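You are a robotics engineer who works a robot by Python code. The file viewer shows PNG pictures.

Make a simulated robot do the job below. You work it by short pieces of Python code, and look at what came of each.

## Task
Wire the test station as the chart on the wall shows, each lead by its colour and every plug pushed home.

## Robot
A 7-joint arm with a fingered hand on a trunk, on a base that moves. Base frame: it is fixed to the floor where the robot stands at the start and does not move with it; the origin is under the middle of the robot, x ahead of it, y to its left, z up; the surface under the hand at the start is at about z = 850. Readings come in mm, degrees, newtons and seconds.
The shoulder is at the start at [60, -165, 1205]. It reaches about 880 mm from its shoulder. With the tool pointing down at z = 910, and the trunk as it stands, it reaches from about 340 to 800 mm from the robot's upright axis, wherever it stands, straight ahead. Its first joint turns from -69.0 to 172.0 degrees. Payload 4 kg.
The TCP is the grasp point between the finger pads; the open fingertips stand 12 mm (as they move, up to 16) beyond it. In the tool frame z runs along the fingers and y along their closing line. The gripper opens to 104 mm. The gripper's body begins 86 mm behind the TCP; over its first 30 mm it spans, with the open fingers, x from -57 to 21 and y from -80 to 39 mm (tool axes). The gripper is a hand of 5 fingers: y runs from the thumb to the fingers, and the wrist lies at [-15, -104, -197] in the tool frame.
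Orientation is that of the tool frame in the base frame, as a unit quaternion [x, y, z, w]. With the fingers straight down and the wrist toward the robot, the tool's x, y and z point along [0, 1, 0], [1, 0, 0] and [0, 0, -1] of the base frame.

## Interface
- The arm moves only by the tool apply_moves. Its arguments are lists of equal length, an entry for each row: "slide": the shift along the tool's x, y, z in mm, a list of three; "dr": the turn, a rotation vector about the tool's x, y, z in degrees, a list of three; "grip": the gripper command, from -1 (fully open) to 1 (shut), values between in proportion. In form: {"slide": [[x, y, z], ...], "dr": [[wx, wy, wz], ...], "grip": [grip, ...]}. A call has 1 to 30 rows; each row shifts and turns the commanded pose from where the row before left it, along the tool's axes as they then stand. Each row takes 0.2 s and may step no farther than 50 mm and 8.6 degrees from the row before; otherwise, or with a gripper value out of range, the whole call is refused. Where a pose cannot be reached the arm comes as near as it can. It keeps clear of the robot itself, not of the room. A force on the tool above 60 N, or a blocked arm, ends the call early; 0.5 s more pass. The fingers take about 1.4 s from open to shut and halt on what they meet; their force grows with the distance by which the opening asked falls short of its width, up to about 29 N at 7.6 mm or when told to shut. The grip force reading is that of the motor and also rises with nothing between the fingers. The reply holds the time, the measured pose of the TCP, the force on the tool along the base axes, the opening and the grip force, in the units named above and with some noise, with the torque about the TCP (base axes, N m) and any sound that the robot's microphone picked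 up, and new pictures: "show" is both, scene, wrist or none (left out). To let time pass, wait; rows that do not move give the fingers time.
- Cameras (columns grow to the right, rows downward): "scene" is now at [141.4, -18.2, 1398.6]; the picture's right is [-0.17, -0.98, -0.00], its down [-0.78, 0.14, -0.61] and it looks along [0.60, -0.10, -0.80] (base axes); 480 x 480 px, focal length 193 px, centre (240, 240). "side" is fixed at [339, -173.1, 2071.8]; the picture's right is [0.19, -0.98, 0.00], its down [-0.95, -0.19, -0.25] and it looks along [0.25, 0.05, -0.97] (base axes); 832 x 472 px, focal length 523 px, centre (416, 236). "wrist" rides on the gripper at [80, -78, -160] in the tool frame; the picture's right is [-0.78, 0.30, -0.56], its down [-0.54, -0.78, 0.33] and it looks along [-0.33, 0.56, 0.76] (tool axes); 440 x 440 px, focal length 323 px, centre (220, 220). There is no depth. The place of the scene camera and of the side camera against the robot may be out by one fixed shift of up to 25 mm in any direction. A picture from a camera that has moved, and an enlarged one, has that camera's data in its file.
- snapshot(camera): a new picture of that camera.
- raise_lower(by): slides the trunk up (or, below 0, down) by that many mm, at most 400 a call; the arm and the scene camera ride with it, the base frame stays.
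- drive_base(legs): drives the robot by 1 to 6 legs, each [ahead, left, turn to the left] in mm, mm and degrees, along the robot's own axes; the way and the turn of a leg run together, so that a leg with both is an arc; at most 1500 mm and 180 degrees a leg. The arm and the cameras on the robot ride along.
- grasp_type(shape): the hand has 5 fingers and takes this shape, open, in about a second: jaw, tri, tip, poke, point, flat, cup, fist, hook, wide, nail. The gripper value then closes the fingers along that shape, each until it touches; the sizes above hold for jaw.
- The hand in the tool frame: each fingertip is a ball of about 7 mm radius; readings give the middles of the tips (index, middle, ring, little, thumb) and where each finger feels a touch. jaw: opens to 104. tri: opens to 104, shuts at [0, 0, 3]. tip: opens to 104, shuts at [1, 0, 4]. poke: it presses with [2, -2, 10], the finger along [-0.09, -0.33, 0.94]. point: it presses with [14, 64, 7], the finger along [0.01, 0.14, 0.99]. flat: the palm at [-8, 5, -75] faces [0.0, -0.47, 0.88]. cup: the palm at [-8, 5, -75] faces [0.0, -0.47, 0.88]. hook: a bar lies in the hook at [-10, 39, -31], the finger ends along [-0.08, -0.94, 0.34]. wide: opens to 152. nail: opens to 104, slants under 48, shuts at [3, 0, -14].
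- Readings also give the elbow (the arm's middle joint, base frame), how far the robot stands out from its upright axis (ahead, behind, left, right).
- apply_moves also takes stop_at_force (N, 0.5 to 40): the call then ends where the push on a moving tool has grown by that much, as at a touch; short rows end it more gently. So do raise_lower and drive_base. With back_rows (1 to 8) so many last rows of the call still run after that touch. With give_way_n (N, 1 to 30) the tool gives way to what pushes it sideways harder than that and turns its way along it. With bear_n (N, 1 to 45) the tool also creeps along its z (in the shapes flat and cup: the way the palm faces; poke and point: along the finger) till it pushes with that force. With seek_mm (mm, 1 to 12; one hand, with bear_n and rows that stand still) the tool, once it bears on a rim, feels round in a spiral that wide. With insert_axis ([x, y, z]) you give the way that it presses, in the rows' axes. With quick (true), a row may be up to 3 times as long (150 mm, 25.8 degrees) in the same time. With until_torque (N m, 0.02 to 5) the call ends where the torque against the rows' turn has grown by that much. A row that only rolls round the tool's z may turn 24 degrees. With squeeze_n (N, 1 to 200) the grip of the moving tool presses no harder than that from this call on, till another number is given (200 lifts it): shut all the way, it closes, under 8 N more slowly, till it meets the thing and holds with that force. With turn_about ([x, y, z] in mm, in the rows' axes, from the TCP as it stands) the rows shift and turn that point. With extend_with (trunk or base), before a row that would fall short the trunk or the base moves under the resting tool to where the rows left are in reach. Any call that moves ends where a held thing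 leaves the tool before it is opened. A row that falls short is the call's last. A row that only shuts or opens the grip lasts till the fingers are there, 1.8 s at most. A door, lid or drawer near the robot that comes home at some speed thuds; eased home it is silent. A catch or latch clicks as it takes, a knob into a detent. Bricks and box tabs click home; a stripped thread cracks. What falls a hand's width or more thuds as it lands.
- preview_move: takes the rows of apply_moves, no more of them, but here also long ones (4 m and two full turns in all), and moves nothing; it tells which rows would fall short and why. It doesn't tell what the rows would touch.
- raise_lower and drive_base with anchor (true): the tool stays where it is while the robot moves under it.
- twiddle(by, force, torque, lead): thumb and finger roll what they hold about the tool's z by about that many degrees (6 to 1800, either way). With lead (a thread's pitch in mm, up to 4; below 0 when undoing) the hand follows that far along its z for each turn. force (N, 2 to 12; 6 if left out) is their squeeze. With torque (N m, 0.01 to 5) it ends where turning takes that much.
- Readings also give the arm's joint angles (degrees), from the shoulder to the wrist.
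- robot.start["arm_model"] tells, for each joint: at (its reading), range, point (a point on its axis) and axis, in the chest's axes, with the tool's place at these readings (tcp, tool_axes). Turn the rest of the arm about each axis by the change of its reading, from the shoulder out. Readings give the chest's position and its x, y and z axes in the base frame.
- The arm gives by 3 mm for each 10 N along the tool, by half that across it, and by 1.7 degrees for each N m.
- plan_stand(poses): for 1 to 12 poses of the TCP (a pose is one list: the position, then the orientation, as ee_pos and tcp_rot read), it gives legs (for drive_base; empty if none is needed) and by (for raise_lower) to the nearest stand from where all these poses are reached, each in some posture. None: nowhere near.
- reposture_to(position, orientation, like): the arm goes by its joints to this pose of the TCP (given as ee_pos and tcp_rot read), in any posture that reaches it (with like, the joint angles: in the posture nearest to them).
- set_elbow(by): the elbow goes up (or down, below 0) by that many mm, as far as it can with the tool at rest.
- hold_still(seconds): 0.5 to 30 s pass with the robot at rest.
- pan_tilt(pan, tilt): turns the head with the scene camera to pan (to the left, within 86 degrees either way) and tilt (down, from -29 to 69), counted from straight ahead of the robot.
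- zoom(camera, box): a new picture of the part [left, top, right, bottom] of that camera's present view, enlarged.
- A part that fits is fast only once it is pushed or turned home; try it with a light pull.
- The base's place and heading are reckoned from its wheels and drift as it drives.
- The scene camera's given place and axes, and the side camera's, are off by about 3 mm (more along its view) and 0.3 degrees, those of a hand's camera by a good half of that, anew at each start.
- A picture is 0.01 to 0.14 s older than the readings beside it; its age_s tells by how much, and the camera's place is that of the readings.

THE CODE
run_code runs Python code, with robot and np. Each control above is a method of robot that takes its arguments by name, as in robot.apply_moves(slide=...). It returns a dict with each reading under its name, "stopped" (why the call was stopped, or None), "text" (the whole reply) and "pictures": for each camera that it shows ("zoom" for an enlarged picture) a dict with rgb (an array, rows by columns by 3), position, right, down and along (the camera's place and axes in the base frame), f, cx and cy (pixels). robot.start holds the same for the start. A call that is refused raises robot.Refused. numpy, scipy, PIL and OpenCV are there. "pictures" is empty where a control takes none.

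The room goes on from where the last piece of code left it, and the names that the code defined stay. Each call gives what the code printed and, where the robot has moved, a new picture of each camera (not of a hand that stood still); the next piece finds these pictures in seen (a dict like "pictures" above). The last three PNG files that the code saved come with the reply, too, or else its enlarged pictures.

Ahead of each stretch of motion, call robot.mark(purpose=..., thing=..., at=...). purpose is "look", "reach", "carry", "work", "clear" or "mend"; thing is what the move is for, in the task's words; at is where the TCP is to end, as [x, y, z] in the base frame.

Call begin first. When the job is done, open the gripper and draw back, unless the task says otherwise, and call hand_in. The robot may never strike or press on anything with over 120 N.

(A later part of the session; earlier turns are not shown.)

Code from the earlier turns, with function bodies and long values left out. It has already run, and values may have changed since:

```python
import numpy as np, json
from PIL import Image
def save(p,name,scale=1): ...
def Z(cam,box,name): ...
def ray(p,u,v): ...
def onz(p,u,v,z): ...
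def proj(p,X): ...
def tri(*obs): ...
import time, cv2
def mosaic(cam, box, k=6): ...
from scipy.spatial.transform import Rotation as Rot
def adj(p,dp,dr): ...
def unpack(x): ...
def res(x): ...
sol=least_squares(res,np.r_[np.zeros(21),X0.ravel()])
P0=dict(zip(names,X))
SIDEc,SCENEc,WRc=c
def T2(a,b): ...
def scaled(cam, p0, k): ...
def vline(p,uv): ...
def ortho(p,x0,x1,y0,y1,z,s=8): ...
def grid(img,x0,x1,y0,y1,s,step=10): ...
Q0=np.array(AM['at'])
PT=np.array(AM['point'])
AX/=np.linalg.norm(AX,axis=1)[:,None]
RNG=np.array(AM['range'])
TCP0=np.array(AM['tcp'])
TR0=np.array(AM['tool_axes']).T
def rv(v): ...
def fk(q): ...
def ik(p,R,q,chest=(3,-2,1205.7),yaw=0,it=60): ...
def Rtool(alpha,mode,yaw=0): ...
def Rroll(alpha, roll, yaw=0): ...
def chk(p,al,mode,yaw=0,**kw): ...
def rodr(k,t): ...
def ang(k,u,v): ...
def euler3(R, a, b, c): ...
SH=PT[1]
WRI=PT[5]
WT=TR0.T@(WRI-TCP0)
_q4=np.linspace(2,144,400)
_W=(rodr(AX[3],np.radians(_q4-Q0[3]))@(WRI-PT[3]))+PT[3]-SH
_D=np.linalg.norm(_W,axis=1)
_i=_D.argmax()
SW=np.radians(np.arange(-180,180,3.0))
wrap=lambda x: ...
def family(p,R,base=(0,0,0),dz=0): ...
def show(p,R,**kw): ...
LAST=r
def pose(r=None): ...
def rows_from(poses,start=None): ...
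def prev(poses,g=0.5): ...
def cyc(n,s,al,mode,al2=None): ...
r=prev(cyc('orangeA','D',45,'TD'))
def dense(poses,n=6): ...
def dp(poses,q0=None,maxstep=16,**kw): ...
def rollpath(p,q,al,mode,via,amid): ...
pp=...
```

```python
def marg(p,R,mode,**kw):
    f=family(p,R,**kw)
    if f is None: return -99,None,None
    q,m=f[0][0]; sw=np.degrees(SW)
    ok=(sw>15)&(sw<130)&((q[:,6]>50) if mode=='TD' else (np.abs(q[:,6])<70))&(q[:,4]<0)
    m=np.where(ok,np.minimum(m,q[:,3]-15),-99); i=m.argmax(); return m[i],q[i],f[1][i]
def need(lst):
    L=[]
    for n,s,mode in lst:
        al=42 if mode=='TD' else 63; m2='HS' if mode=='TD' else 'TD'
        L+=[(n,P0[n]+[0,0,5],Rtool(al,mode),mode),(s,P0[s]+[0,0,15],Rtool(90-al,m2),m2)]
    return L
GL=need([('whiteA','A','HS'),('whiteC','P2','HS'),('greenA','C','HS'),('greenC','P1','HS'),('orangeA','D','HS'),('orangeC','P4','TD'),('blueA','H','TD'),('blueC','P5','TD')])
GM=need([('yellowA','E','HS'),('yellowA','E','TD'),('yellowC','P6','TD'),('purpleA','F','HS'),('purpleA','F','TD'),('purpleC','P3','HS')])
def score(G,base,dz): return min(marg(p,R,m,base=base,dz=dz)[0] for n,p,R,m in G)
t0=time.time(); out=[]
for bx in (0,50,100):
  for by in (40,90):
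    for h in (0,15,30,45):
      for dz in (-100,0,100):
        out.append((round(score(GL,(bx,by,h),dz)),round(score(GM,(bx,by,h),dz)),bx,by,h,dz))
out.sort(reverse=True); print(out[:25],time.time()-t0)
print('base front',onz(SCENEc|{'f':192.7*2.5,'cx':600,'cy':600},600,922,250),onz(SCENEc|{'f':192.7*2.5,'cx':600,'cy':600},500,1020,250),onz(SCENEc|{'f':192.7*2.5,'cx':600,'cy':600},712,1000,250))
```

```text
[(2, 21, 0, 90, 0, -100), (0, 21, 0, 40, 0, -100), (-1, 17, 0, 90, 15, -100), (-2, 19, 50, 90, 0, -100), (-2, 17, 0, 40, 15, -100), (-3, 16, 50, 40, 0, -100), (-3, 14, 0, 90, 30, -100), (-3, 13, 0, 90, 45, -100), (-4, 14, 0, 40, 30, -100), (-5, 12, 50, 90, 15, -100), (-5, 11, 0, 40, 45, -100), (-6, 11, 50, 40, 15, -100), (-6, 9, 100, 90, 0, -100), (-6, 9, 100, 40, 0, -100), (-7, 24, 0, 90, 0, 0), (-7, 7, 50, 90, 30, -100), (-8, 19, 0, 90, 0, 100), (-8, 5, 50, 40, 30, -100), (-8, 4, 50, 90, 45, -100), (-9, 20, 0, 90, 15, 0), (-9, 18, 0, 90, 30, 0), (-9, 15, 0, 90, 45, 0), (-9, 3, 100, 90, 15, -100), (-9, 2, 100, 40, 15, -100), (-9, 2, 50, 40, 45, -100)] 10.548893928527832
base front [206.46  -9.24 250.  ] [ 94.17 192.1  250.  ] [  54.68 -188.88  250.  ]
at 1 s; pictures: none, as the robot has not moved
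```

```python
for base,dz in [((50,90,0),0),((50,90,20),0),((80,90,25),60)]:
    print(base,dz)
    for n,p,R,m in GL+GM:
        mm,q,el=marg(p,R,m,base=base,dz=dz)
        f=family(p,R,base=base,dz=dz)
        if q is None: print(n,m,'far'); continue
        q1,m1=f[0][1]; sw=np.degrees(SW); m1=np.where((sw>15)&(sw<130),m1,-99)
        print(' ',n,m,round(mm),q.round().astype(int).tolist(),el.round(),'| b1',round(m1.max()),q1[m1.argmax()].round().astype(int).tolist())
```

```text
891.] | b1 41 [24, 19, -38, 103, 28, -41, -69]
  orangeC TD 19 [12, 22, -29, 115, -145, 55, 110] [ 193. -196.  898.] | b1 29 [7, 13, -21, 115, 34, -61, -80]
  P4 HS 23 [108, 6, -124, 82, -113, 90, 1] [ 438.  -94. 1302.] | b1 5 [86, 13, -92, 82, 38, -110, 166]
  blueA TD -7 [55, 7, -88, 94, -171, 51, 178] [ 392.  -95. 1014.] | b1 30 [58, 7, -91, 94, 9, -50, 1]
  H HS 23 [93, 36, -124, 103, -141, 90, 6] [ 397. -261. 1212.] | b1 20 [22, 11, -20, 103, -31, -95, 113]
  blueC TD -6 [40, 12, -71, 101, -170, 52, 157] [ 333. -127.  953.] | b1 38 [56, 15, -89, 101, 9, -49, -2]
  P5 HS 25 [108, 21, -122, 91, -122, 90, -2] [ 423. -182. 1294.] | b1 9 [86, 27, -91, 91, 36, -106, 163]
  yellowA HS 20 [92, 30, -126, 111, -127, 95, 10] [ 414. -232. 1205.] | b1 8 [102, 22, -139, 111, 61, -84, -163]
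  E TD 24 [15, 15, -19, 106, -140, 48, 88] [ 217. -155.  892.] | b1 38 [16, 17, -22, 106, 40, -47, -89]
  yellowA TD 29 [0, 15, 8, 115, -123, 73, 76] [ 129. -168.  879.] | b1 29 [0, 15, 8, 115, 57, -73, -104]
  E HS 21 [94, 5, -125, 88, -122, 94, 16] [ 451.  -86. 1221.] | b1 11 [99, 1, -132, 88, 64, -89, -161]
  yellowC TD 31 [-1, 16, 16, 113, -118, 78, 70] [ 125. -173.  880.] | b1 31 [-1, 16, 16, 113, 62, -78, -110]
  P6 HS 27 [106, 34, -120, 96, -129, 88, -8] [ 393. -253. 1277.] | b1 14 [85, 39, -91, 96, 34, -100, 158]
  purpleA HS 23 [90, 47, -124, 115, -138, 92, 0] [ 356. -312. 1194.] | b1 10 [10, 14, -14, 115, -27, -105, 102]
  F TD 36 [16, 28, -21, 106, -128, 42, 88] [ 212. -230.  920.] | b1 38 [12, 17, -10, 106, 50, -52, -102]
  purpleA TD 35 [0, 19, 20, 109, -113, 79, 67] [ 131. -195.  888.] | b1 35 [0, 19, 20, 109, 67, -79, -113]
  F HS 21 [94, 15, -124, 95, -129, 94, 14] [ 444. -149. 1218.] | b1 11 [101, 10, -134, 95, 59, -87, -161]
  purpleC HS 21 [89, 56, -124, 118, -143, 90, -4] [ 317. -347. 1193.] | b1 15 [5, 15, -5, 118, -25, -100, 97]
  P3 TD 20 [54, 25, -54, 98, -144, 45, 129] [ 373. -203. 1029.] | b1 46 [52, 23, -51, 98, 36, -46, -53]
(50, 90, 20) 0
  whiteA HS 19 [94, 3, -128, 85, -97, 95, 22] [ 484.   71. 1219.] | b1 14 [97, 0, -133, 85, 87, -91, -158]
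  A TD -16 [22, 7, -30, 98, -180, 47, 124] [308. -23. 898.] | b1 46 [37, 23, -54, 98, -2, -47, -24]
  whiteC HS 19 [94, 11, -127, 94, -102, 96, 25] [ 498.   25. 1217.] | b1 17 [95, 10, -129, 94, 80, -94, -155]
  P2 TD 7 [47, 35, -45, 105, -157, 52, 143] [ 433. -143. 1021.] | b1 39 [34, 18, -22, 105, 21, -60, -62]
  greenA HS 18 [94, 32, -129, 110, -115, 97, 23] [ 500.  -99. 1216.] | b1 15 [96, 30, -132, 110, 67, -95, -156]
  C TD 3 [9, 14, -13, 111, -161, 48, 106] [260. -92. 883.] | b1 33 [9, 14, -13, 111, 19, -48, -74]
  greenC HS 16 [95, 40, -131, 115, -120, 97, 22] [ 489. -147. 1216.] | b1 14 [95, 40, -131, 115, 60, -97, -158]
  P1 TD 2 [70, 30, -76, 94, -162, 48, 169] [ 487.  -87. 1108.] | b1 50 [63, 27, -66, 94, 17, -50, -20]
  orangeA HS 19 [95, 17, -128, 101, -105, 96, 26] [ 503.  -12. 1222.] | b1 18 [95, 17, -128, 101, 75, -96, -154]
  D TD 14 [4, 15, -2, 115, -150, 49, 95] [ 234. -114.  880.] | b1 29 [4, 15, -2, 115, 30, -49, -85]
  orangeC TD 20 [-8, 14, 5, 124, -144, 62, 97] [ 166. -132.  877.] | b1 20 [-8, 14, 5, 124, 36, -62, -83]
  P4 HS 18 [111, 34, -127, 98, -117, 97, 7] [ 484. -115. 1301.] | b1 2 [117, 29, -137, 98, 69, -91, -170]
  blueA TD -12 [46, 27, -75, 107, -176, 58, 180] [427. -97. 996.] | b1 37 [22, 15, -46, 107, 2, -59, -32]
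  H HS 17 [93, 65, -125, 115, -147, 94, 8] [ 415. -274. 1204.] | b1 19 [7, 17, 5, 115, -31, -96, 110]
  blueC TD -10 [12, 13, -33, 113, -174, 59, 134] [270. -79. 884.] | b1 31 [11, 11, -31, 113, 6, -59, -49]
  P5 HS 19 [113, 50, -128, 106, -126, 96, 1] [ 455. -204. 1285.] | b1 5 [83, 56, -89, 106, 36, -110, 167]
  yellowA HS 16 [93, 57, -131, 123, -132, 98, 15] [ 446. -236. 1205.] | b1 9 [97, 55, -135, 123, 50, -96, -163]
  E TD 26 [-1, 15, 9, 116, -138, 53, 83] [ 213. -126.  879.] | b1 28 [-1, 15, 9, 116, 42, -53, -97]
  yellowA TD 22 [-12, 9, 38, 122, -119, 78, 70] [ 135. -126.  876.] | b1 22 [-12, 9, 38, 122, 61, -78, -110]
  E HS 17 [97, 30, -129, 102, -123, 98, 24] [ 501.  -86. 1232.] | b1 16 [97, 30, -129, 102, 57, -98, -156]
  yellowC TD 26 [-12, 9, 47, 118, -114, 84, 65] [ 138. -129.  877.] | b1 26 [-12, 9, 47, 118, 66, -84, -115]
  P6 HS 20 [109, 65, -122, 109, -136, 95, -10] [ 410. -276. 1249.] | b1 12 [80, 68, -85, 109, 34, -103, 160]
  purpleA HS 19 [89, 76, -126, 125, -144, 94, 2] [ 368. -317. 1193.] | b1 12 [-6, 14, 14, 125, -26, -103, 98]
  F TD 28 [-3, 15, 20, 116, -127, 58, 73] [ 200. -134.  879.] | b1 28 [-3, 15, 20, 116, 53, -58, -107]
  purpleA TD 31 [-14, 15, 49, 113, -108, 83, 63] [ 139. -165.  888.] | b1 31 [-14, 15, 49, 113, 72, -83, -117]
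  F HS 17 [97, 41, -129, 109, -131, 98, 21] [ 487. -153. 1225.] | b1 14 [99, 40, -132, 109, 51, -96, -158]
  purpleC HS 14 [84, 86, -122, 126, -150, 90, -4] [ 318. -348. 1192.] | b1 18 [-9, 12, 24, 126, -23, -97, 92]
  P3 TD 18 [31, 39, -23, 111, -146, 53, 124] [ 380. -185.  984.] | b1 33 [25, 18, -4, 111, 32, -65, -78]
(80, 90, 25) 60
  whiteA HS 19 [85, 8, -127, 87, -103, 96, 29] [ 523.   82. 1226.] | b1 19 [85, 8, -127, 87, 77, -96, -151]
  A TD -99 [104, -16, -176, 99, -179, 64, -73] [ 458.  186. 1326.] | b1 45 [22, 22, -45, 99, -13, -43, -25]
  whiteC HS 19 [86, 14, -128, 96, -107, 95, 32] [ 535.   43. 1230.] | b1 19 [86, 14, -128, 96, 73, -95, -148]
  P2 TD 0 [19, 14, -12, 110, -164, 57, 111] [354. -51. 960.] | b1 34 [19, 14, -12, 110, 16, -57, -69]
  greenA HS 17 [84, 36, -128, 111, -122, 98, 31] [ 539.  -86. 1223.] | b1 17 [84, 36, -128, 111, 58, -98, -149]
  C TD 0 [-2, 14, -9, 112, -164, 38, 105] [ 247. -104.  935.] | b1 32 [-2, 14, -9, 112, 16, -38, -75]
  greenC HS 17 [82, 45, -129, 116, -128, 98, 28] [ 527. -137. 1221.] | b1 17 [82, 45, -129, 116, 52, -98, -152]
  P1 TD -9 [45, 29, -53, 100, -173, 52, 156] [ 473.  -77. 1059.] | b1 44 [36, 21, -39, 100, 6, -53, -39]
  orangeA HS 17 [86, 21, -130, 102, -111, 95, 33] [ 542.    5. 1232.] | b1 17 [86, 21, -130, 102, 69, -95, -147]
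  D TD 16 [-8, 13, 3, 115, -148, 40, 89] [ 214. -116.  936.] | b1 29 [-8, 13, 3, 115, 32, -40, -91]
  orangeC TD 22 [-20, 9, 10, 122, -141, 52, 87] [ 142. -125.  944.] | b1 22 [-20, 9, 10, 122, 39, -52, -93]
  P4 HS 16 [107, 40, -131, 105, -121, 98, 17] [ 531. -110. 1333.] | b1 10 [109, 38, -135, 105, 61, -96, -162]
  blueA TD -99 [104, -24, -174, 106, -176, 61, -61] [ 423.  222. 1322.] | b1 38 [11, 15, -41, 106, -7, -52, -31]
  H HS 11 [90, 67, -136, 116, -151, 91, 20] [ 466. -253. 1254.] | b1 27 [-5, 14, 12, 116, -33, -88, 115]
  blueC TD -99 [103, -18, -176, 112, 178, 67, -62] [ 449.  198. 1320.] | b1 32 [2, 15, -30, 112, -2, -49, -44]
  P5 HS 16 [108, 57, -131, 113, -132, 98, 10] [ 496. -205. 1314.] | b1 6 [20, 18, -1, 113, -34, -109, 109]
  yellowA HS 17 [78, 62, -127, 122, -141, 98, 22] [ 482. -226. 1218.] | b1 15 [82, 60, -132, 122, 41, -96, -156]
  E TD 28 [-12, 11, 15, 116, -133, 45, 73] [ 190. -117.  936.] | b1 28 [-12, 11, 15, 116, 47, -45, -107]
  yellowA TD 26 [-22, 3, 43, 118, -114, 71, 59] [ 117. -109.  945.] | b1 26 [-22, 3, 43, 118, 66, -71, -121]
  E HS 15 [90, 33, -132, 105, -127, 98, 33] [ 544.  -68. 1253.] | b1 15 [90, 33, -132, 105, 53, -98, -147]
  yellowC TD 29 [-26, 7, 48, 115, -106, 71, 56] [ 110. -144.  958.] | b1 29 [-26, 7, 48, 115, 74, -71, -124]
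  P6 HS 19 [101, 75, -122, 115, -144, 96, -3] [ 438. -282. 1277.] | b1 13 [14, 21, 12, 115, -28, -102, 103]
  purpleA HS 13 [77, 78, -129, 124, -151, 90, 13] [ 418. -298. 1236.] | b1 20 [-17, 8, 20, 124, -28, -91, 103]
  F TD 29 [-13, 9, 28, 115, -121, 52, 60] [ 179. -112.  936.] | b1 29 [-13, 9, 28, 115, 59, -52, -120]
  purpleA TD 34 [-28, 13, 50, 110, -100, 70, 53] [ 116. -176.  970.] | b1 34 [-28, 13, 50, 110, 80, -70, -127]
  F HS 16 [88, 46, -130, 110, -137, 99, 29] [ 528. -140. 1244.] | b1 16 [88, 46, -130, 110, 43, -99, -151]
  purpleC HS 7 [63, 87, -116, 125, -157, 86, 8] [ 373. -329. 1243.] | b1 19 [-19, 4, 31, 125, -24, -84, 96]
  P3 TD 14 [11, 20, 1, 117, -150, 57, 102] [ 328. -106.  957.] | b1 27 [11, 18, 3, 117, 30, -59, -81]
at 1 s; pictures: none, as the robot has not moved
```

```python
def marg1(p,R,mode,**kw):
    f=family(p,R,**kw)
    if f is None: return -99,None,None
    q,m=f[0][1]; sw=np.degrees(SW)
    ok=(sw>55)&(sw<130)&((np.abs(q[:,6])<100) if mode=='TD' else (q[:,6]<-90))
    m=np.where(ok,np.minimum(m,q[:,3]-15),-99); i=m.argmax(); return m[i],q[i],f[1][i]
def need(lst):
    L=[]
    for n,s,mode in lst:
        al=42 if mode=='TD' else 66; m2='HS' if mode=='TD' else 'TD'
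        L+=[(n,P0[n]+[0,0,5],Rtool(al,mode),mode),(s,P0[s]+[0,0,15],Rtool(90-al,m2),m2),(s+'^',P0[s]+[0,0,60],Rtool(90-al,m2),m2)]
    return L
GL=need([('whiteA','A','HS'),('whiteC','P2','TD'),('greenA','C','TD'),('greenC','P1','HS'),('orangeA','D','TD'),('orangeC','P4','TD'),('blueA','H','TD'),('blueC','P5','TD')])
GM=need([('yellowA','E','TD'),('yellowC','P6','TD'),('purpleA','F','TD'),('purpleC','P3','TD')])
def score1(G,base,dz): return min(marg1(p,R,m,base=base,dz=dz)[0] for n,p,R,m in G)
out=[]
for bx in (0,50,100):
  for by in (0,50,100):
    for h in (10,25,40):
      for dz in (0,70,140,200):
        a_,b_=round(score1(GL,(bx,by,h),dz)),round(score1(GM,(bx,by,h),dz))
        out.append((min(a_,b_),a_,b_,bx,by,h,dz))
out.sort(reverse=True); print(out[:25])
o=out[0]
for n,p,R,m in GL+GM:
    mm,q,el=marg1(p,R,m,base=o[3:6],dz=o[6]); print(n,m,round(mm),q.round().astype(int).tolist(),el.round())
```

```text
[(-99, 14, -99, 100, 50, 40, 200), (-99, 14, -99, 100, 0, 40, 200), (-99, 12, -99, 100, 100, 25, 200), (-99, 11, -99, 100, 50, 40, 140), (-99, 11, -99, 100, 50, 40, 70), (-99, 11, -99, 100, 50, 25, 200), (-99, 11, -99, 100, 0, 40, 140), (-99, 10, -99, 100, 100, 40, 70), (-99, 10, -99, 100, 50, 25, 140), (-99, 10, -99, 100, 0, 40, 70), (-99, 10, -99, 50, 50, 40, 200), (-99, 9, -99, 100, 100, 40, 200), (-99, 8, -99, 100, 100, 40, 140), (-99, 8, -99, 100, 100, 25, 140), (-99, 8, -99, 50, 50, 40, 140), (-99, 7, -99, 50, 100, 40, 200), (-99, 7, -99, 50, 100, 25, 200), (-99, 6, -99, 100, 100, 25, 70), (-99, 6, -99, 100, 100, 10, 200), (-99, 6, -99, 100, 50, 40, 0), (-99, 6, -99, 100, 50, 25, 70), (-99, 5, -99, 100, 100, 10, 140), (-99, 5, -99, 100, 0, 40, 0), (-99, 5, -99, 50, 50, 40, 70), (-99, 5, -99, 50, 0, 40, 200)]
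whiteA HS 21 [67, 13, -126, 68, 72, -87, -151] [ 525.  111. 1263.]
A TD 57 [40, 34, -89, 80, -40, -54, 41] [ 508.  -49. 1180.]
A^ TD 55 [21, 32, -57, 89, -40, -45, 15] [ 452.  -90. 1134.]
whiteC TD 44 [-11, 37, -35, 100, -36, -30, 13] [ 354. -210. 1131.]
P2 HS 18 [85, 20, -129, 72, 68, -95, -154] [ 565.   95. 1367.]
P2^ HS 17 [91, 22, -129, 78, 70, -98, -154] [ 571.   85. 1400.]
greenA TD 42 [-24, 53, -32, 102, -59, -26, 47] [ 371. -287. 1206.]
C HS 21 [69, 19, -126, 71, 58, -93, -143] [ 545.   82. 1277.]
C^ HS 18 [75, 22, -127, 80, 60, -97, -142] [ 561.   72. 1311.]
greenC HS 25 [56, 48, -118, 98, 45, -89, -147] [ 557.  -96. 1264.]
P1 TD 52 [27, 35, -49, 92, -23, -42, -1] [ 480.  -86. 1157.]
P1^ TD 46 [29, 37, -48, 98, -16, -47, -7] [ 492.  -90. 1169.]
orangeA TD 42 [-21, 35, -22, 102, -32, -22, 3] [ 310. -234. 1134.]
D HS 21 [68, 29, -126, 82, 52, -94, -140] [ 564.   26. 1281.]
D^ HS 18 [74, 32, -127, 90, 54, -97, -139] [ 577.   16. 1314.]
orangeC TD 42 [-23, 45, -27, 102, -48, -23, 28] [ 344. -269. 1174.]
P4 HS 17 [84, 51, -126, 101, 48, -98, -150] [ 588.  -88. 1370.]
P4^ HS 15 [92, 53, -129, 106, 51, -100, -152] [ 588.  -98. 1402.]
blueA TD 54 [37, 31, -91, 86, -26, -53, 42] [ 496.  -42. 1167.]
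H HS 28 [48, 67, -112, 101, 22, -87, -143] [ 531. -204. 1302.]
H^ HS 25 [61, 72, -122, 109, 24, -90, -144] [ 535. -216. 1338.]
blueC TD 53 [14, 34, -61, 91, -33, -43, 23] [ 426. -120. 1124.]
P5 HS 17 [80, 67, -124, 108, 37, -96, -155] [ 561. -178. 1370.]
P5^ HS 14 [94, 69, -133, 114, 41, -97, -157] [ 559. -188. 1403.]
yellowA TD 17 [-49, 56, -12, 98, -103, -23, 91] [ 329. -337. 1263.]
E HS 21 [65, 39, -124, 90, 44, -94, -139] [ 570.  -34. 1282.]
E^ HS 17 [74, 41, -130, 98, 49, -96, -137] [ 583.  -36. 1323.]
yellowC TD -99 [5, 77, -95, 95, -83, -58, 98] [ 468. -284. 1312.]
P6 HS 12 [77, 80, -124, 111, 28, -89, -160] [ 520. -247. 1380.]
P6^ HS 11 [-55, 106, 9, 117, 36, -86, -155] [ 531. -231. 1444.]
purpleA TD -99 [-17, 78, -72, 90, -91, -57, 105] [ 449. -302. 1319.]
F HS 22 [63, 49, -123, 96, 37, -93, -139] [ 568.  -91. 1287.]
F^ HS 19 [70, 52, -127, 104, 40, -96, -139] [ 577. -102. 1321.]
purpleC TD -99 [-43, 75, -46, 85, -102, -56, 111] [ 415. -325. 1321.]
P3 HS 18 [86, 35, -128, 89, 59, -97, -149] [ 589.    8. 1373.]
P3^ HS 16 [92, 37, -129, 95, 62, -99, -150] [ 592.   -2. 1406.]
at 1 s; pictures: none, as the robot has not moved
```

```python
def cyc_up(n,s,al,amid=40):
    p=P0[n]+[0,0,5]; q=P0[s]+[0,0,15]; p0=pose()[0]
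    L=[]
    for f in np.linspace(0,1,7)[1:]:
        L.append((p0*(1-f)+(p+[0,0,80])*f,Rroll(90+(al-90)*min(1,2*f),270*f)))
    L.append((p,Rroll(al,270)))
    L+=[(p+[0,0,60],Rroll(al,270))]
    for f in (.25,.5,.75,1):
        L.append(((p+[0,0,60])*(1-f)+(q+[-20,0,40])*f,Rroll(al+(90-2*al)*f+(amid-45)*np.sin(np.pi*f),270-180*f)))
    return L+[(q,Rroll(90-al,90))]
for a in [('yellowA','E',45),('yellowC','P6',45),('purpleA','F',45),('greenC','P4',45),('pink1','MON',45),('black1','S-',45),('red2','T+',45)]:
    print(a,prev(cyc_up(*a))['text'].split('\n')[0])
```

```text
('yellowA', 'E', 45) every row is in reach
('yellowC', 'P6', 45) every row is in reach
('purpleA', 'F', 45) every row is in reach
('greenC', 'P4', 45) every row is in reach
('pink1', 'MON', 45) every row is in reach
('black1', 'S-', 45) every row is in reach
('red2', 'T+', 45) every row is in reach
at 1 s; pictures: scene, wrist, side
```

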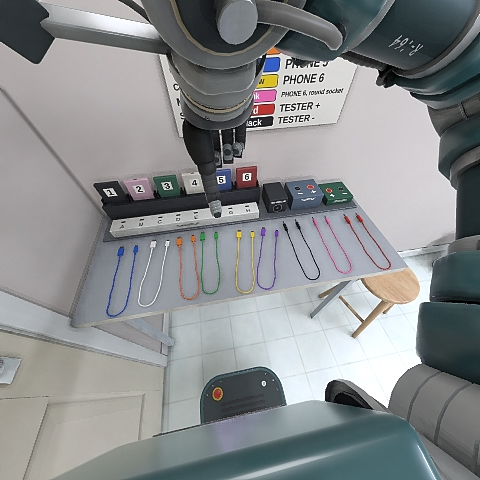

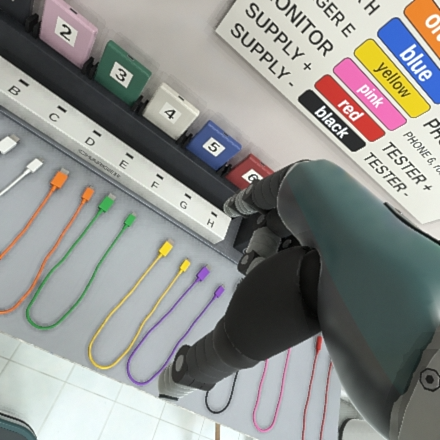

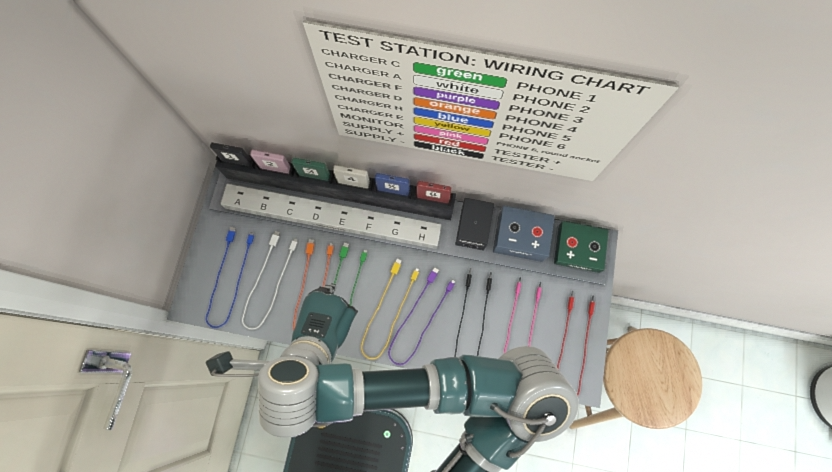

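```python
def dp2(poses,br,swr=(15,135),maxstep=18,**kw):
    best=None;hist=[]; sw=np.degrees(SW); sel=(sw>=swr[0])&(sw<=swr[1])
    for p,R in poses:
        f=family(p,R,**kw)
        if f is None: return -99,None
        q,m=f[0][br]; q=q[sel]; m=np.minimum(m[sel],q[:,3]-15); el=f[1][sel]
        clr=np.hypot(np.maximum(0,340-el[:,0]),np.maximum(0,el[:,2]-850)); m=np.where(clr<130,-50,m)
        if best is None: best=m; hist.append((q,None,el))
        else:
            D=np.abs(q[:,None]-hist[-1][0][None]).max(2); c=np.where(D<maxstep,best[None]-D*1e-3,-99)
            j=c.argmax(1); best=np.minimum(m,c.max(1)); hist.append((q,j,el))
    i=best.argmax(); b=best[i]; path=[]
    for q,j,el in hist[::-1]:
        path.append(np.r_[q[i],el[i]]); i=j[i] if j is not None else None
    return b,np.array(path[::-1])
SEQ=[('orangeA','D','TD'),('whiteA','A','HS'),('whiteC','P2','TD'),('orangeC','P4','HS'),('greenA','C','TD'),('greenC','P1','HS'),('blueA','H','TD'),('blueC','P5','HS')]
PATHS={n:dense(rollpath(P0[n]+[0,0,5],P0[s]+[0,0,15],42 if m=='TD' else 66,m,'up',45)) for n,s,m in SEQ}
t0=time.time()
for base in [(0,90,0),(40,130,0),(0,130,15),(60,130,15),(0,130,30),(60,110,30),(-40,130,45)]:
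    for dz in (-100,0,120):
        print(base,dz,*[f'b{br} '+str([int(dp2(PATHS[n],br,base=base,dz=dz)[0]) for n,s,m in SEQ]) for br in (0,1)])
print(time.time()-t0)
```

```text
(0, 90, 0) -100 b0 [14, -2, -99, 21, 11, 20, 0, -1] b1 [-3, -99, -99, -99, -7, -99, -5, -99]
(0, 90, 0) 0 b0 [16, -13, -99, 21, 10, 8, -1, -5] b1 [1, -99, -99, -5, -4, -4, 3, -99]
(0, 90, 0) 120 b0 [14, -15, -99, 23, 0, -3, -8, -99] b1 [1, -99, -99, -2, -99, 0, 7, -99]
(40, 130, 0) -100 b0 [14, -5, 4, 21, 16, 16, -5, 5] b1 [4, -5, -99, -5, 1, -7, -3, -7]
(40, 130, 0) 0 b0 [18, -50, 8, 20, 15, 3, -5, 5] b1 [10, -1, -99, 2, 6, 1, 3, -3]
(40, 130, 0) 120 b0 [19, -15, 6, 21, 14, -4, -9, 1] b1 [10, 0, -99, 6, 6, 5, 8, -7]
(0, 130, 15) -100 b0 [17, -5, 7, 17, 17, 15, -4, 18] b1 [4, -5, -99, -5, 2, -99, -99, -5]
(0, 130, 15) 0 b0 [18, -50, 14, 19, 18, 5, -4, 18] b1 [10, 0, -99, 2, 8, 0, -1, -1]
(0, 130, 15) 120 b0 [21, -11, 15, 23, 22, -1, -6, 17] b1 [11, 1, -7, 6, 8, 4, 7, -3]
(60, 130, 15) -100 b0 [6, -9, 0, 16, 7, 11, -50, 17] b1 [6, 5, -99, 4, 7, 0, -99, 5]
(60, 130, 15) 0 b0 [12, -50, 0, 17, 13, -1, -12, 17] b1 [12, 10, 0, 11, 13, 7, 0, 8]
(60, 130, 15) 120 b0 [17, -99, 10, 20, 17, -8, -99, 17] b1 [17, 11, 5, 14, 16, 10, 10, 8]
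(0, 130, 30) -100 b0 [10, -7, 8, 12, 13, 5, -7, 15] b1 [7, 1, -99, -1, 8, -5, -99, 1]
(0, 130, 30) 0 b0 [15, -50, 16, 15, 16, 3, -7, 17] b1 [12, 6, -3, 5, 13, -1, -99, 6]
(0, 130, 30) 120 b0 [19, -11, 18, 21, 19, -1, -7, 21] b1 [16, 9, 2, 9, 14, 6, 6, 7]
(60, 110, 30) -100 b0 [0, -12, -2, 11, 1, 4, -50, 15] b1 [0, 11, -4, 9, 1, 0, -99, 10]
(60, 110, 30) 0 b0 [6, -99, -4, 14, 8, -3, -15, 17] b1 [6, 16, 5, 14, 8, 8, -8, 15]
(60, 110, 30) 120 b0 [15, -99, 9, 18, 16, -11, -99, 19] b1 [15, 17, 10, 17, 16, 14, 10, 14]
(-40, 130, 45) -100 b0 [14, -3, 10, 22, 10, -10, -2, 7] b1 [6, -1, -99, -5, 7, -99, -7, 0]
(-40, 130, 45) 0 b0 [14, -14, 13, 12, 14, 3, -3, 16] b1 [7, 4, -4, 2, 10, 0, 2, 5]
(-40, 130, 45) 120 b0 [22, 0, 18, 23, 21, 5, 0, 22] b1 [15, 8, 1, 6, 14, 2, 0, 7]
54.27417278289795
at 1 s; pictures: none, as the robot has not moved
```

```python
PATHS['blueA']=dense(rollpath(P0['blueA']+[0,0,5],P0['H']+[0,0,15],50,'TD','up',45))
PATHS['whiteA']=dense(rollpath(P0['whiteA']+[0,0,5],P0['A']+[0,0,15],64,'HS','up',45))
out=[]
for bx in (-80,-40,0):
  for h in (10,25,40,55):
    for dz in (-180,-90,0,150):
        base=(bx,135,h)
        m=[int(dp2(PATHS[n],0,base=base,dz=dz)[0]) for n in ('whiteA','whiteC','greenC','blueA')]
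        out.append((min(m),m,base,dz))
out.sort(reverse=True)
for o in out[:14]: print(o)
```

```text
(7, [11, 13, 10, 7], (-80, 135, 25), -180)
(6, [10, 25, 10, 6], (-80, 135, 40), 150)
(6, [7, 12, 21, 6], (-80, 135, 55), -180)
(5, [9, 7, 17, 5], (-40, 135, 10), -180)
(5, [5, 18, 16, 13], (-80, 135, 25), -90)
(4, [8, 4, 9, 10], (-80, 135, 25), 150)
(3, [3, 15, 19, 10], (-40, 135, 10), -90)
(3, [3, 14, 6, 9], (-80, 135, 40), -90)
(2, [2, 21, 5, 2], (-40, 135, 40), 150)
(1, [1, 22, 15, 13], (-80, 135, 25), 0)
(1, [1, 13, 17, 8], (-80, 135, 55), 0)
(0, [6, 11, 2, 0], (-80, 135, 40), -180)
(0, [3, 11, 6, 0], (-40, 135, 25), -180)
(0, [0, 22, 3, 6], (-40, 135, 25), 150)
at 1 s; pictures: none, as the robot has not moved
```

```python
a=scaled(SIDEc,robot.start['pictures']['side'],2); b=scaled(SCENEc,robot.start['pictures']['scene'],2.5)
X,e=tri((a,773,868),(b,659,958)); print('button',X,e)
zb=X[2]
for uv in [(650,917),(690,935),(712,990),(560,935),(520,950),(502,1000),(502,1055)]: print(onz(b,*uv,zb))
for uv in [(760,820),(805,835),(822,870),(820,940),(570,940),(578,880)]: print('s',onz(a,*uv,zb))
Z('side',[40,300,260,425],'a.png'); Z('scene',[0,280,200,480],'b.png')
for uv in [(250,738),(218,858)]:
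    print([onz(a,*uv,z).round() for z in (950,1000,1050,1100)])
print('plate',[onz(a,215,712,z).round() for z in (950,1000,1050,1100)])
```

```text
button [ 130.95 -109.41  249.38] [0.03, 0.03]
[ 197.29 -107.99  249.38]
[ 155.26 -177.39  249.38]
[  68.2  -193.4   249.38]
[199.39  70.94 249.38]
[189.36 149.31 249.38]
[121.22 187.21 249.38]
[ 47.5  191.12 249.38]
s [199.54 -73.07 249.38]
s [ 190.87 -150.44  249.38]
s [ 143.29 -188.34  249.38]
s [  39.28 -205.74  249.38]
s [-37.81 187.29 249.38]
s [ 52.04 197.54 249.38]
[array([230., 423., 950.]), array([ 235.,  396., 1000.]), array([ 239.,  369., 1050.]), array([ 244.,  343., 1100.])]
[array([113., 415., 950.]), array([ 123.,  389., 1000.]), array([ 133.,  363., 1050.]), array([ 143.,  337., 1100.])]
plate [array([248., 467., 950.]), array([ 252.,  438., 1000.]), array([ 256.,  410., 1050.]), array([ 260.,  381., 1100.])]
at 1 s; pictures: a.png, b.png
```

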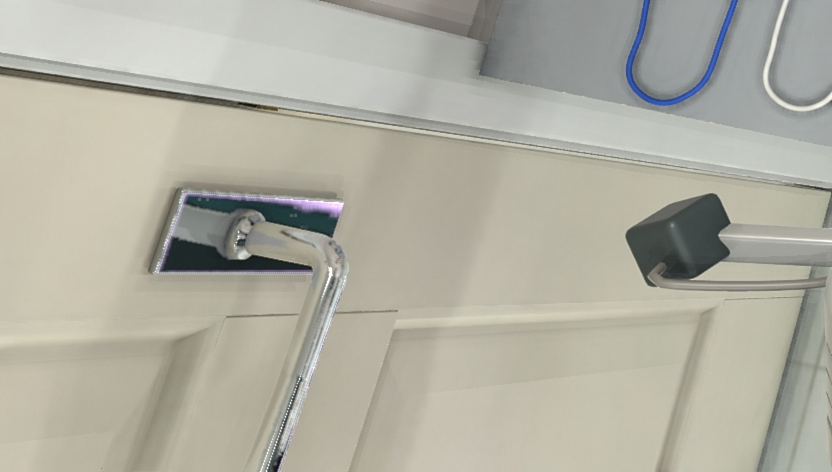

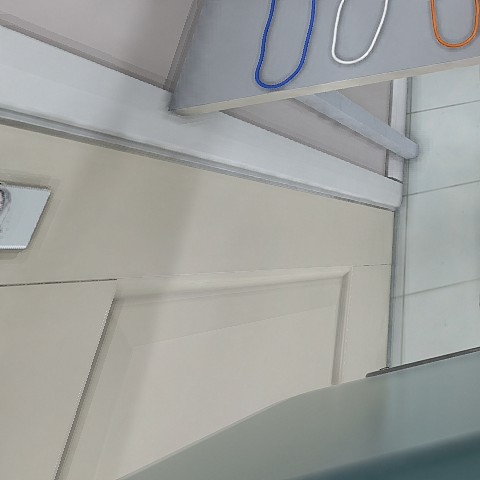

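```python
robot.mark(purpose='reach',thing='white lead, large plug',at=[572,224,857])
r=robot.drive_base(legs=[[-40,132,20]]); print(r['text'])
if not r['stopped']:
    r=robot.raise_lower(by=-130); print(r['text'])
LAST=r
```

```text
clock: 2.9
ee_pos: [298.9, 251.3, 1213.0]
tcp_rot: [0.57, 0.821, -0.001, -0.002]
ft_force: [-0.2, 0.6, -0.6]
ft_torque: [0.0, -0.03, 0.01]
gripper_width: 103.7
finger_force: 0.0
shape: tip
fingertips: [[1.2, 58.1, 1.8], [-9.4, -3.6, -47.5], [-24.8, -7.8, -54.6], [-37.4, -9.0, -62.1], [0.2, -59.8, 1.5]]
joint angles: [112.3, 30.6, -67.9, 126.8, -91.7, 109.0, -86.6]
elbow: [365.2, -61.2, 1325.4]
trunk travel left (down, up): [-700.0, 210.0]
robot x, y, heading: [-60.8, 124.1, 20.3]
stands out: [450.0, 240.0, 240.0, 396.0]
chest position: [-58.9, 123.2, 1205.2]
chest axes: [[0.9373, 0.3485, -0.0021], [-0.3485, 0.9373, 0.0013], [0.0025, -0.0005, 1.0]]
head pan, tilt: [-10.0, 52.6]
clock: 5.0
ee_pos: [299.1, 252.5, 1083.8]
tcp_rot: [0.57, 0.821, -0.001, -0.001]
ft_force: [0.0, -0.3, -0.1]
ft_torque: [-0.01, 0.02, 0.01]
gripper_width: 103.7
finger_force: 0.1
shape: tip
fingertips: [[1.2, 58.1, 1.8], [-9.4, -3.6, -47.5], [-24.8, -7.8, -54.6], [-37.4, -9.0, -62.1], [0.2, -59.8, 1.5]]
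joint angles: [112.2, 30.6, -67.9, 126.8, -91.9, 109.0, -86.7]
elbow: [366.8, -62.4, 1195.7]
trunk travel left (down, up): [-570.0, 340.0]
robot x, y, heading: [-61.0, 124.4, 20.3]
stands out: [450.0, 240.0, 240.0, 397.0]
chest position: [-59.4, 123.0, 1075.3]
chest axes: [[0.9373, 0.3485, -0.0021], [-0.3485, 0.9373, 0.0018], [0.0026, -0.001, 1.0]]
head pan, tilt: [-10.0, 52.6]
at 5 s; pictures: scene, wrist, side
```

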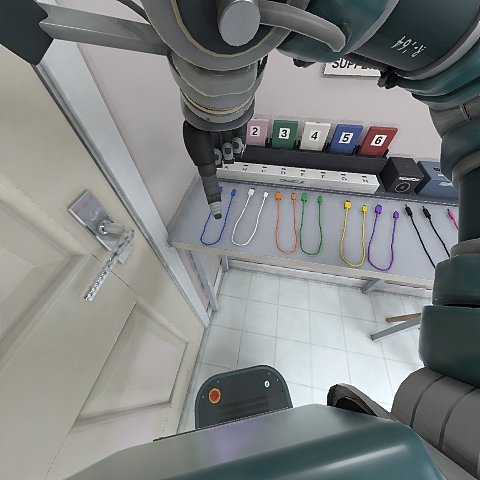

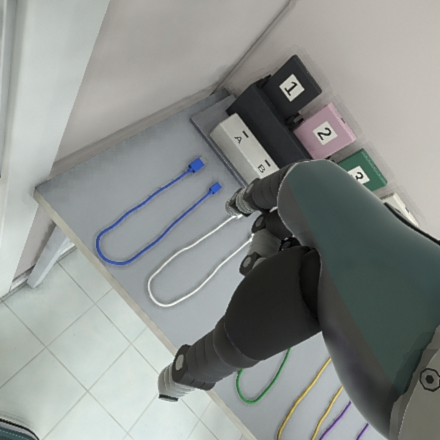

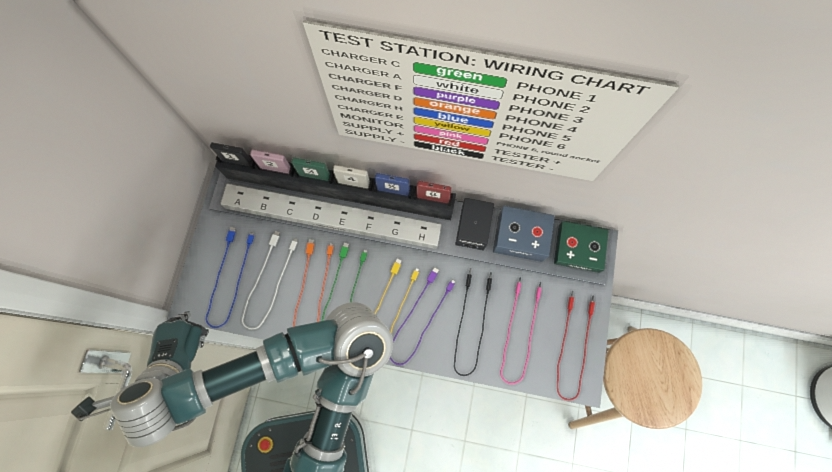

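```python
SIDE1=mosaic('side',[190,130,630,410])
SCENE1=mosaic('scene',[200,110,440,280])
WR1=mosaic('wrist',[170,50,390,230],5)
save(SCENE1,'a.png'); save(WR1,'b.png')
def patch(p,X,hx,hy,s=8):
    return ortho(p,X[0]-hx,X[0]+hx,X[1]-hy,X[1]+hy,X[2],s)
S1c=adj(SIDE1,sol.x[:3]+sol.x[3:6],sol.x[6:9])
SOCK=list('ABCDEFGH')+['P1','P2','P3','P4','P5','P6','J6','MON','S-','S+','T+','T-']
tiles=[]
for n in SOCK:
    t=patch(S1c,P0[n],10,10,12).copy(); t[120,:]=(255,0,0); t[:,120]=(255,0,0); tiles.append(t[:240,:240])
Image.fromarray(np.vstack([np.hstack(tiles[i:i+7]+[np.zeros_like(tiles[0])]*(7-len(tiles[i:i+7]))) for i in (0,7,14)])).save('c.png')
```

```text
at 5 s; pictures: a.png, b.png, c.png
```

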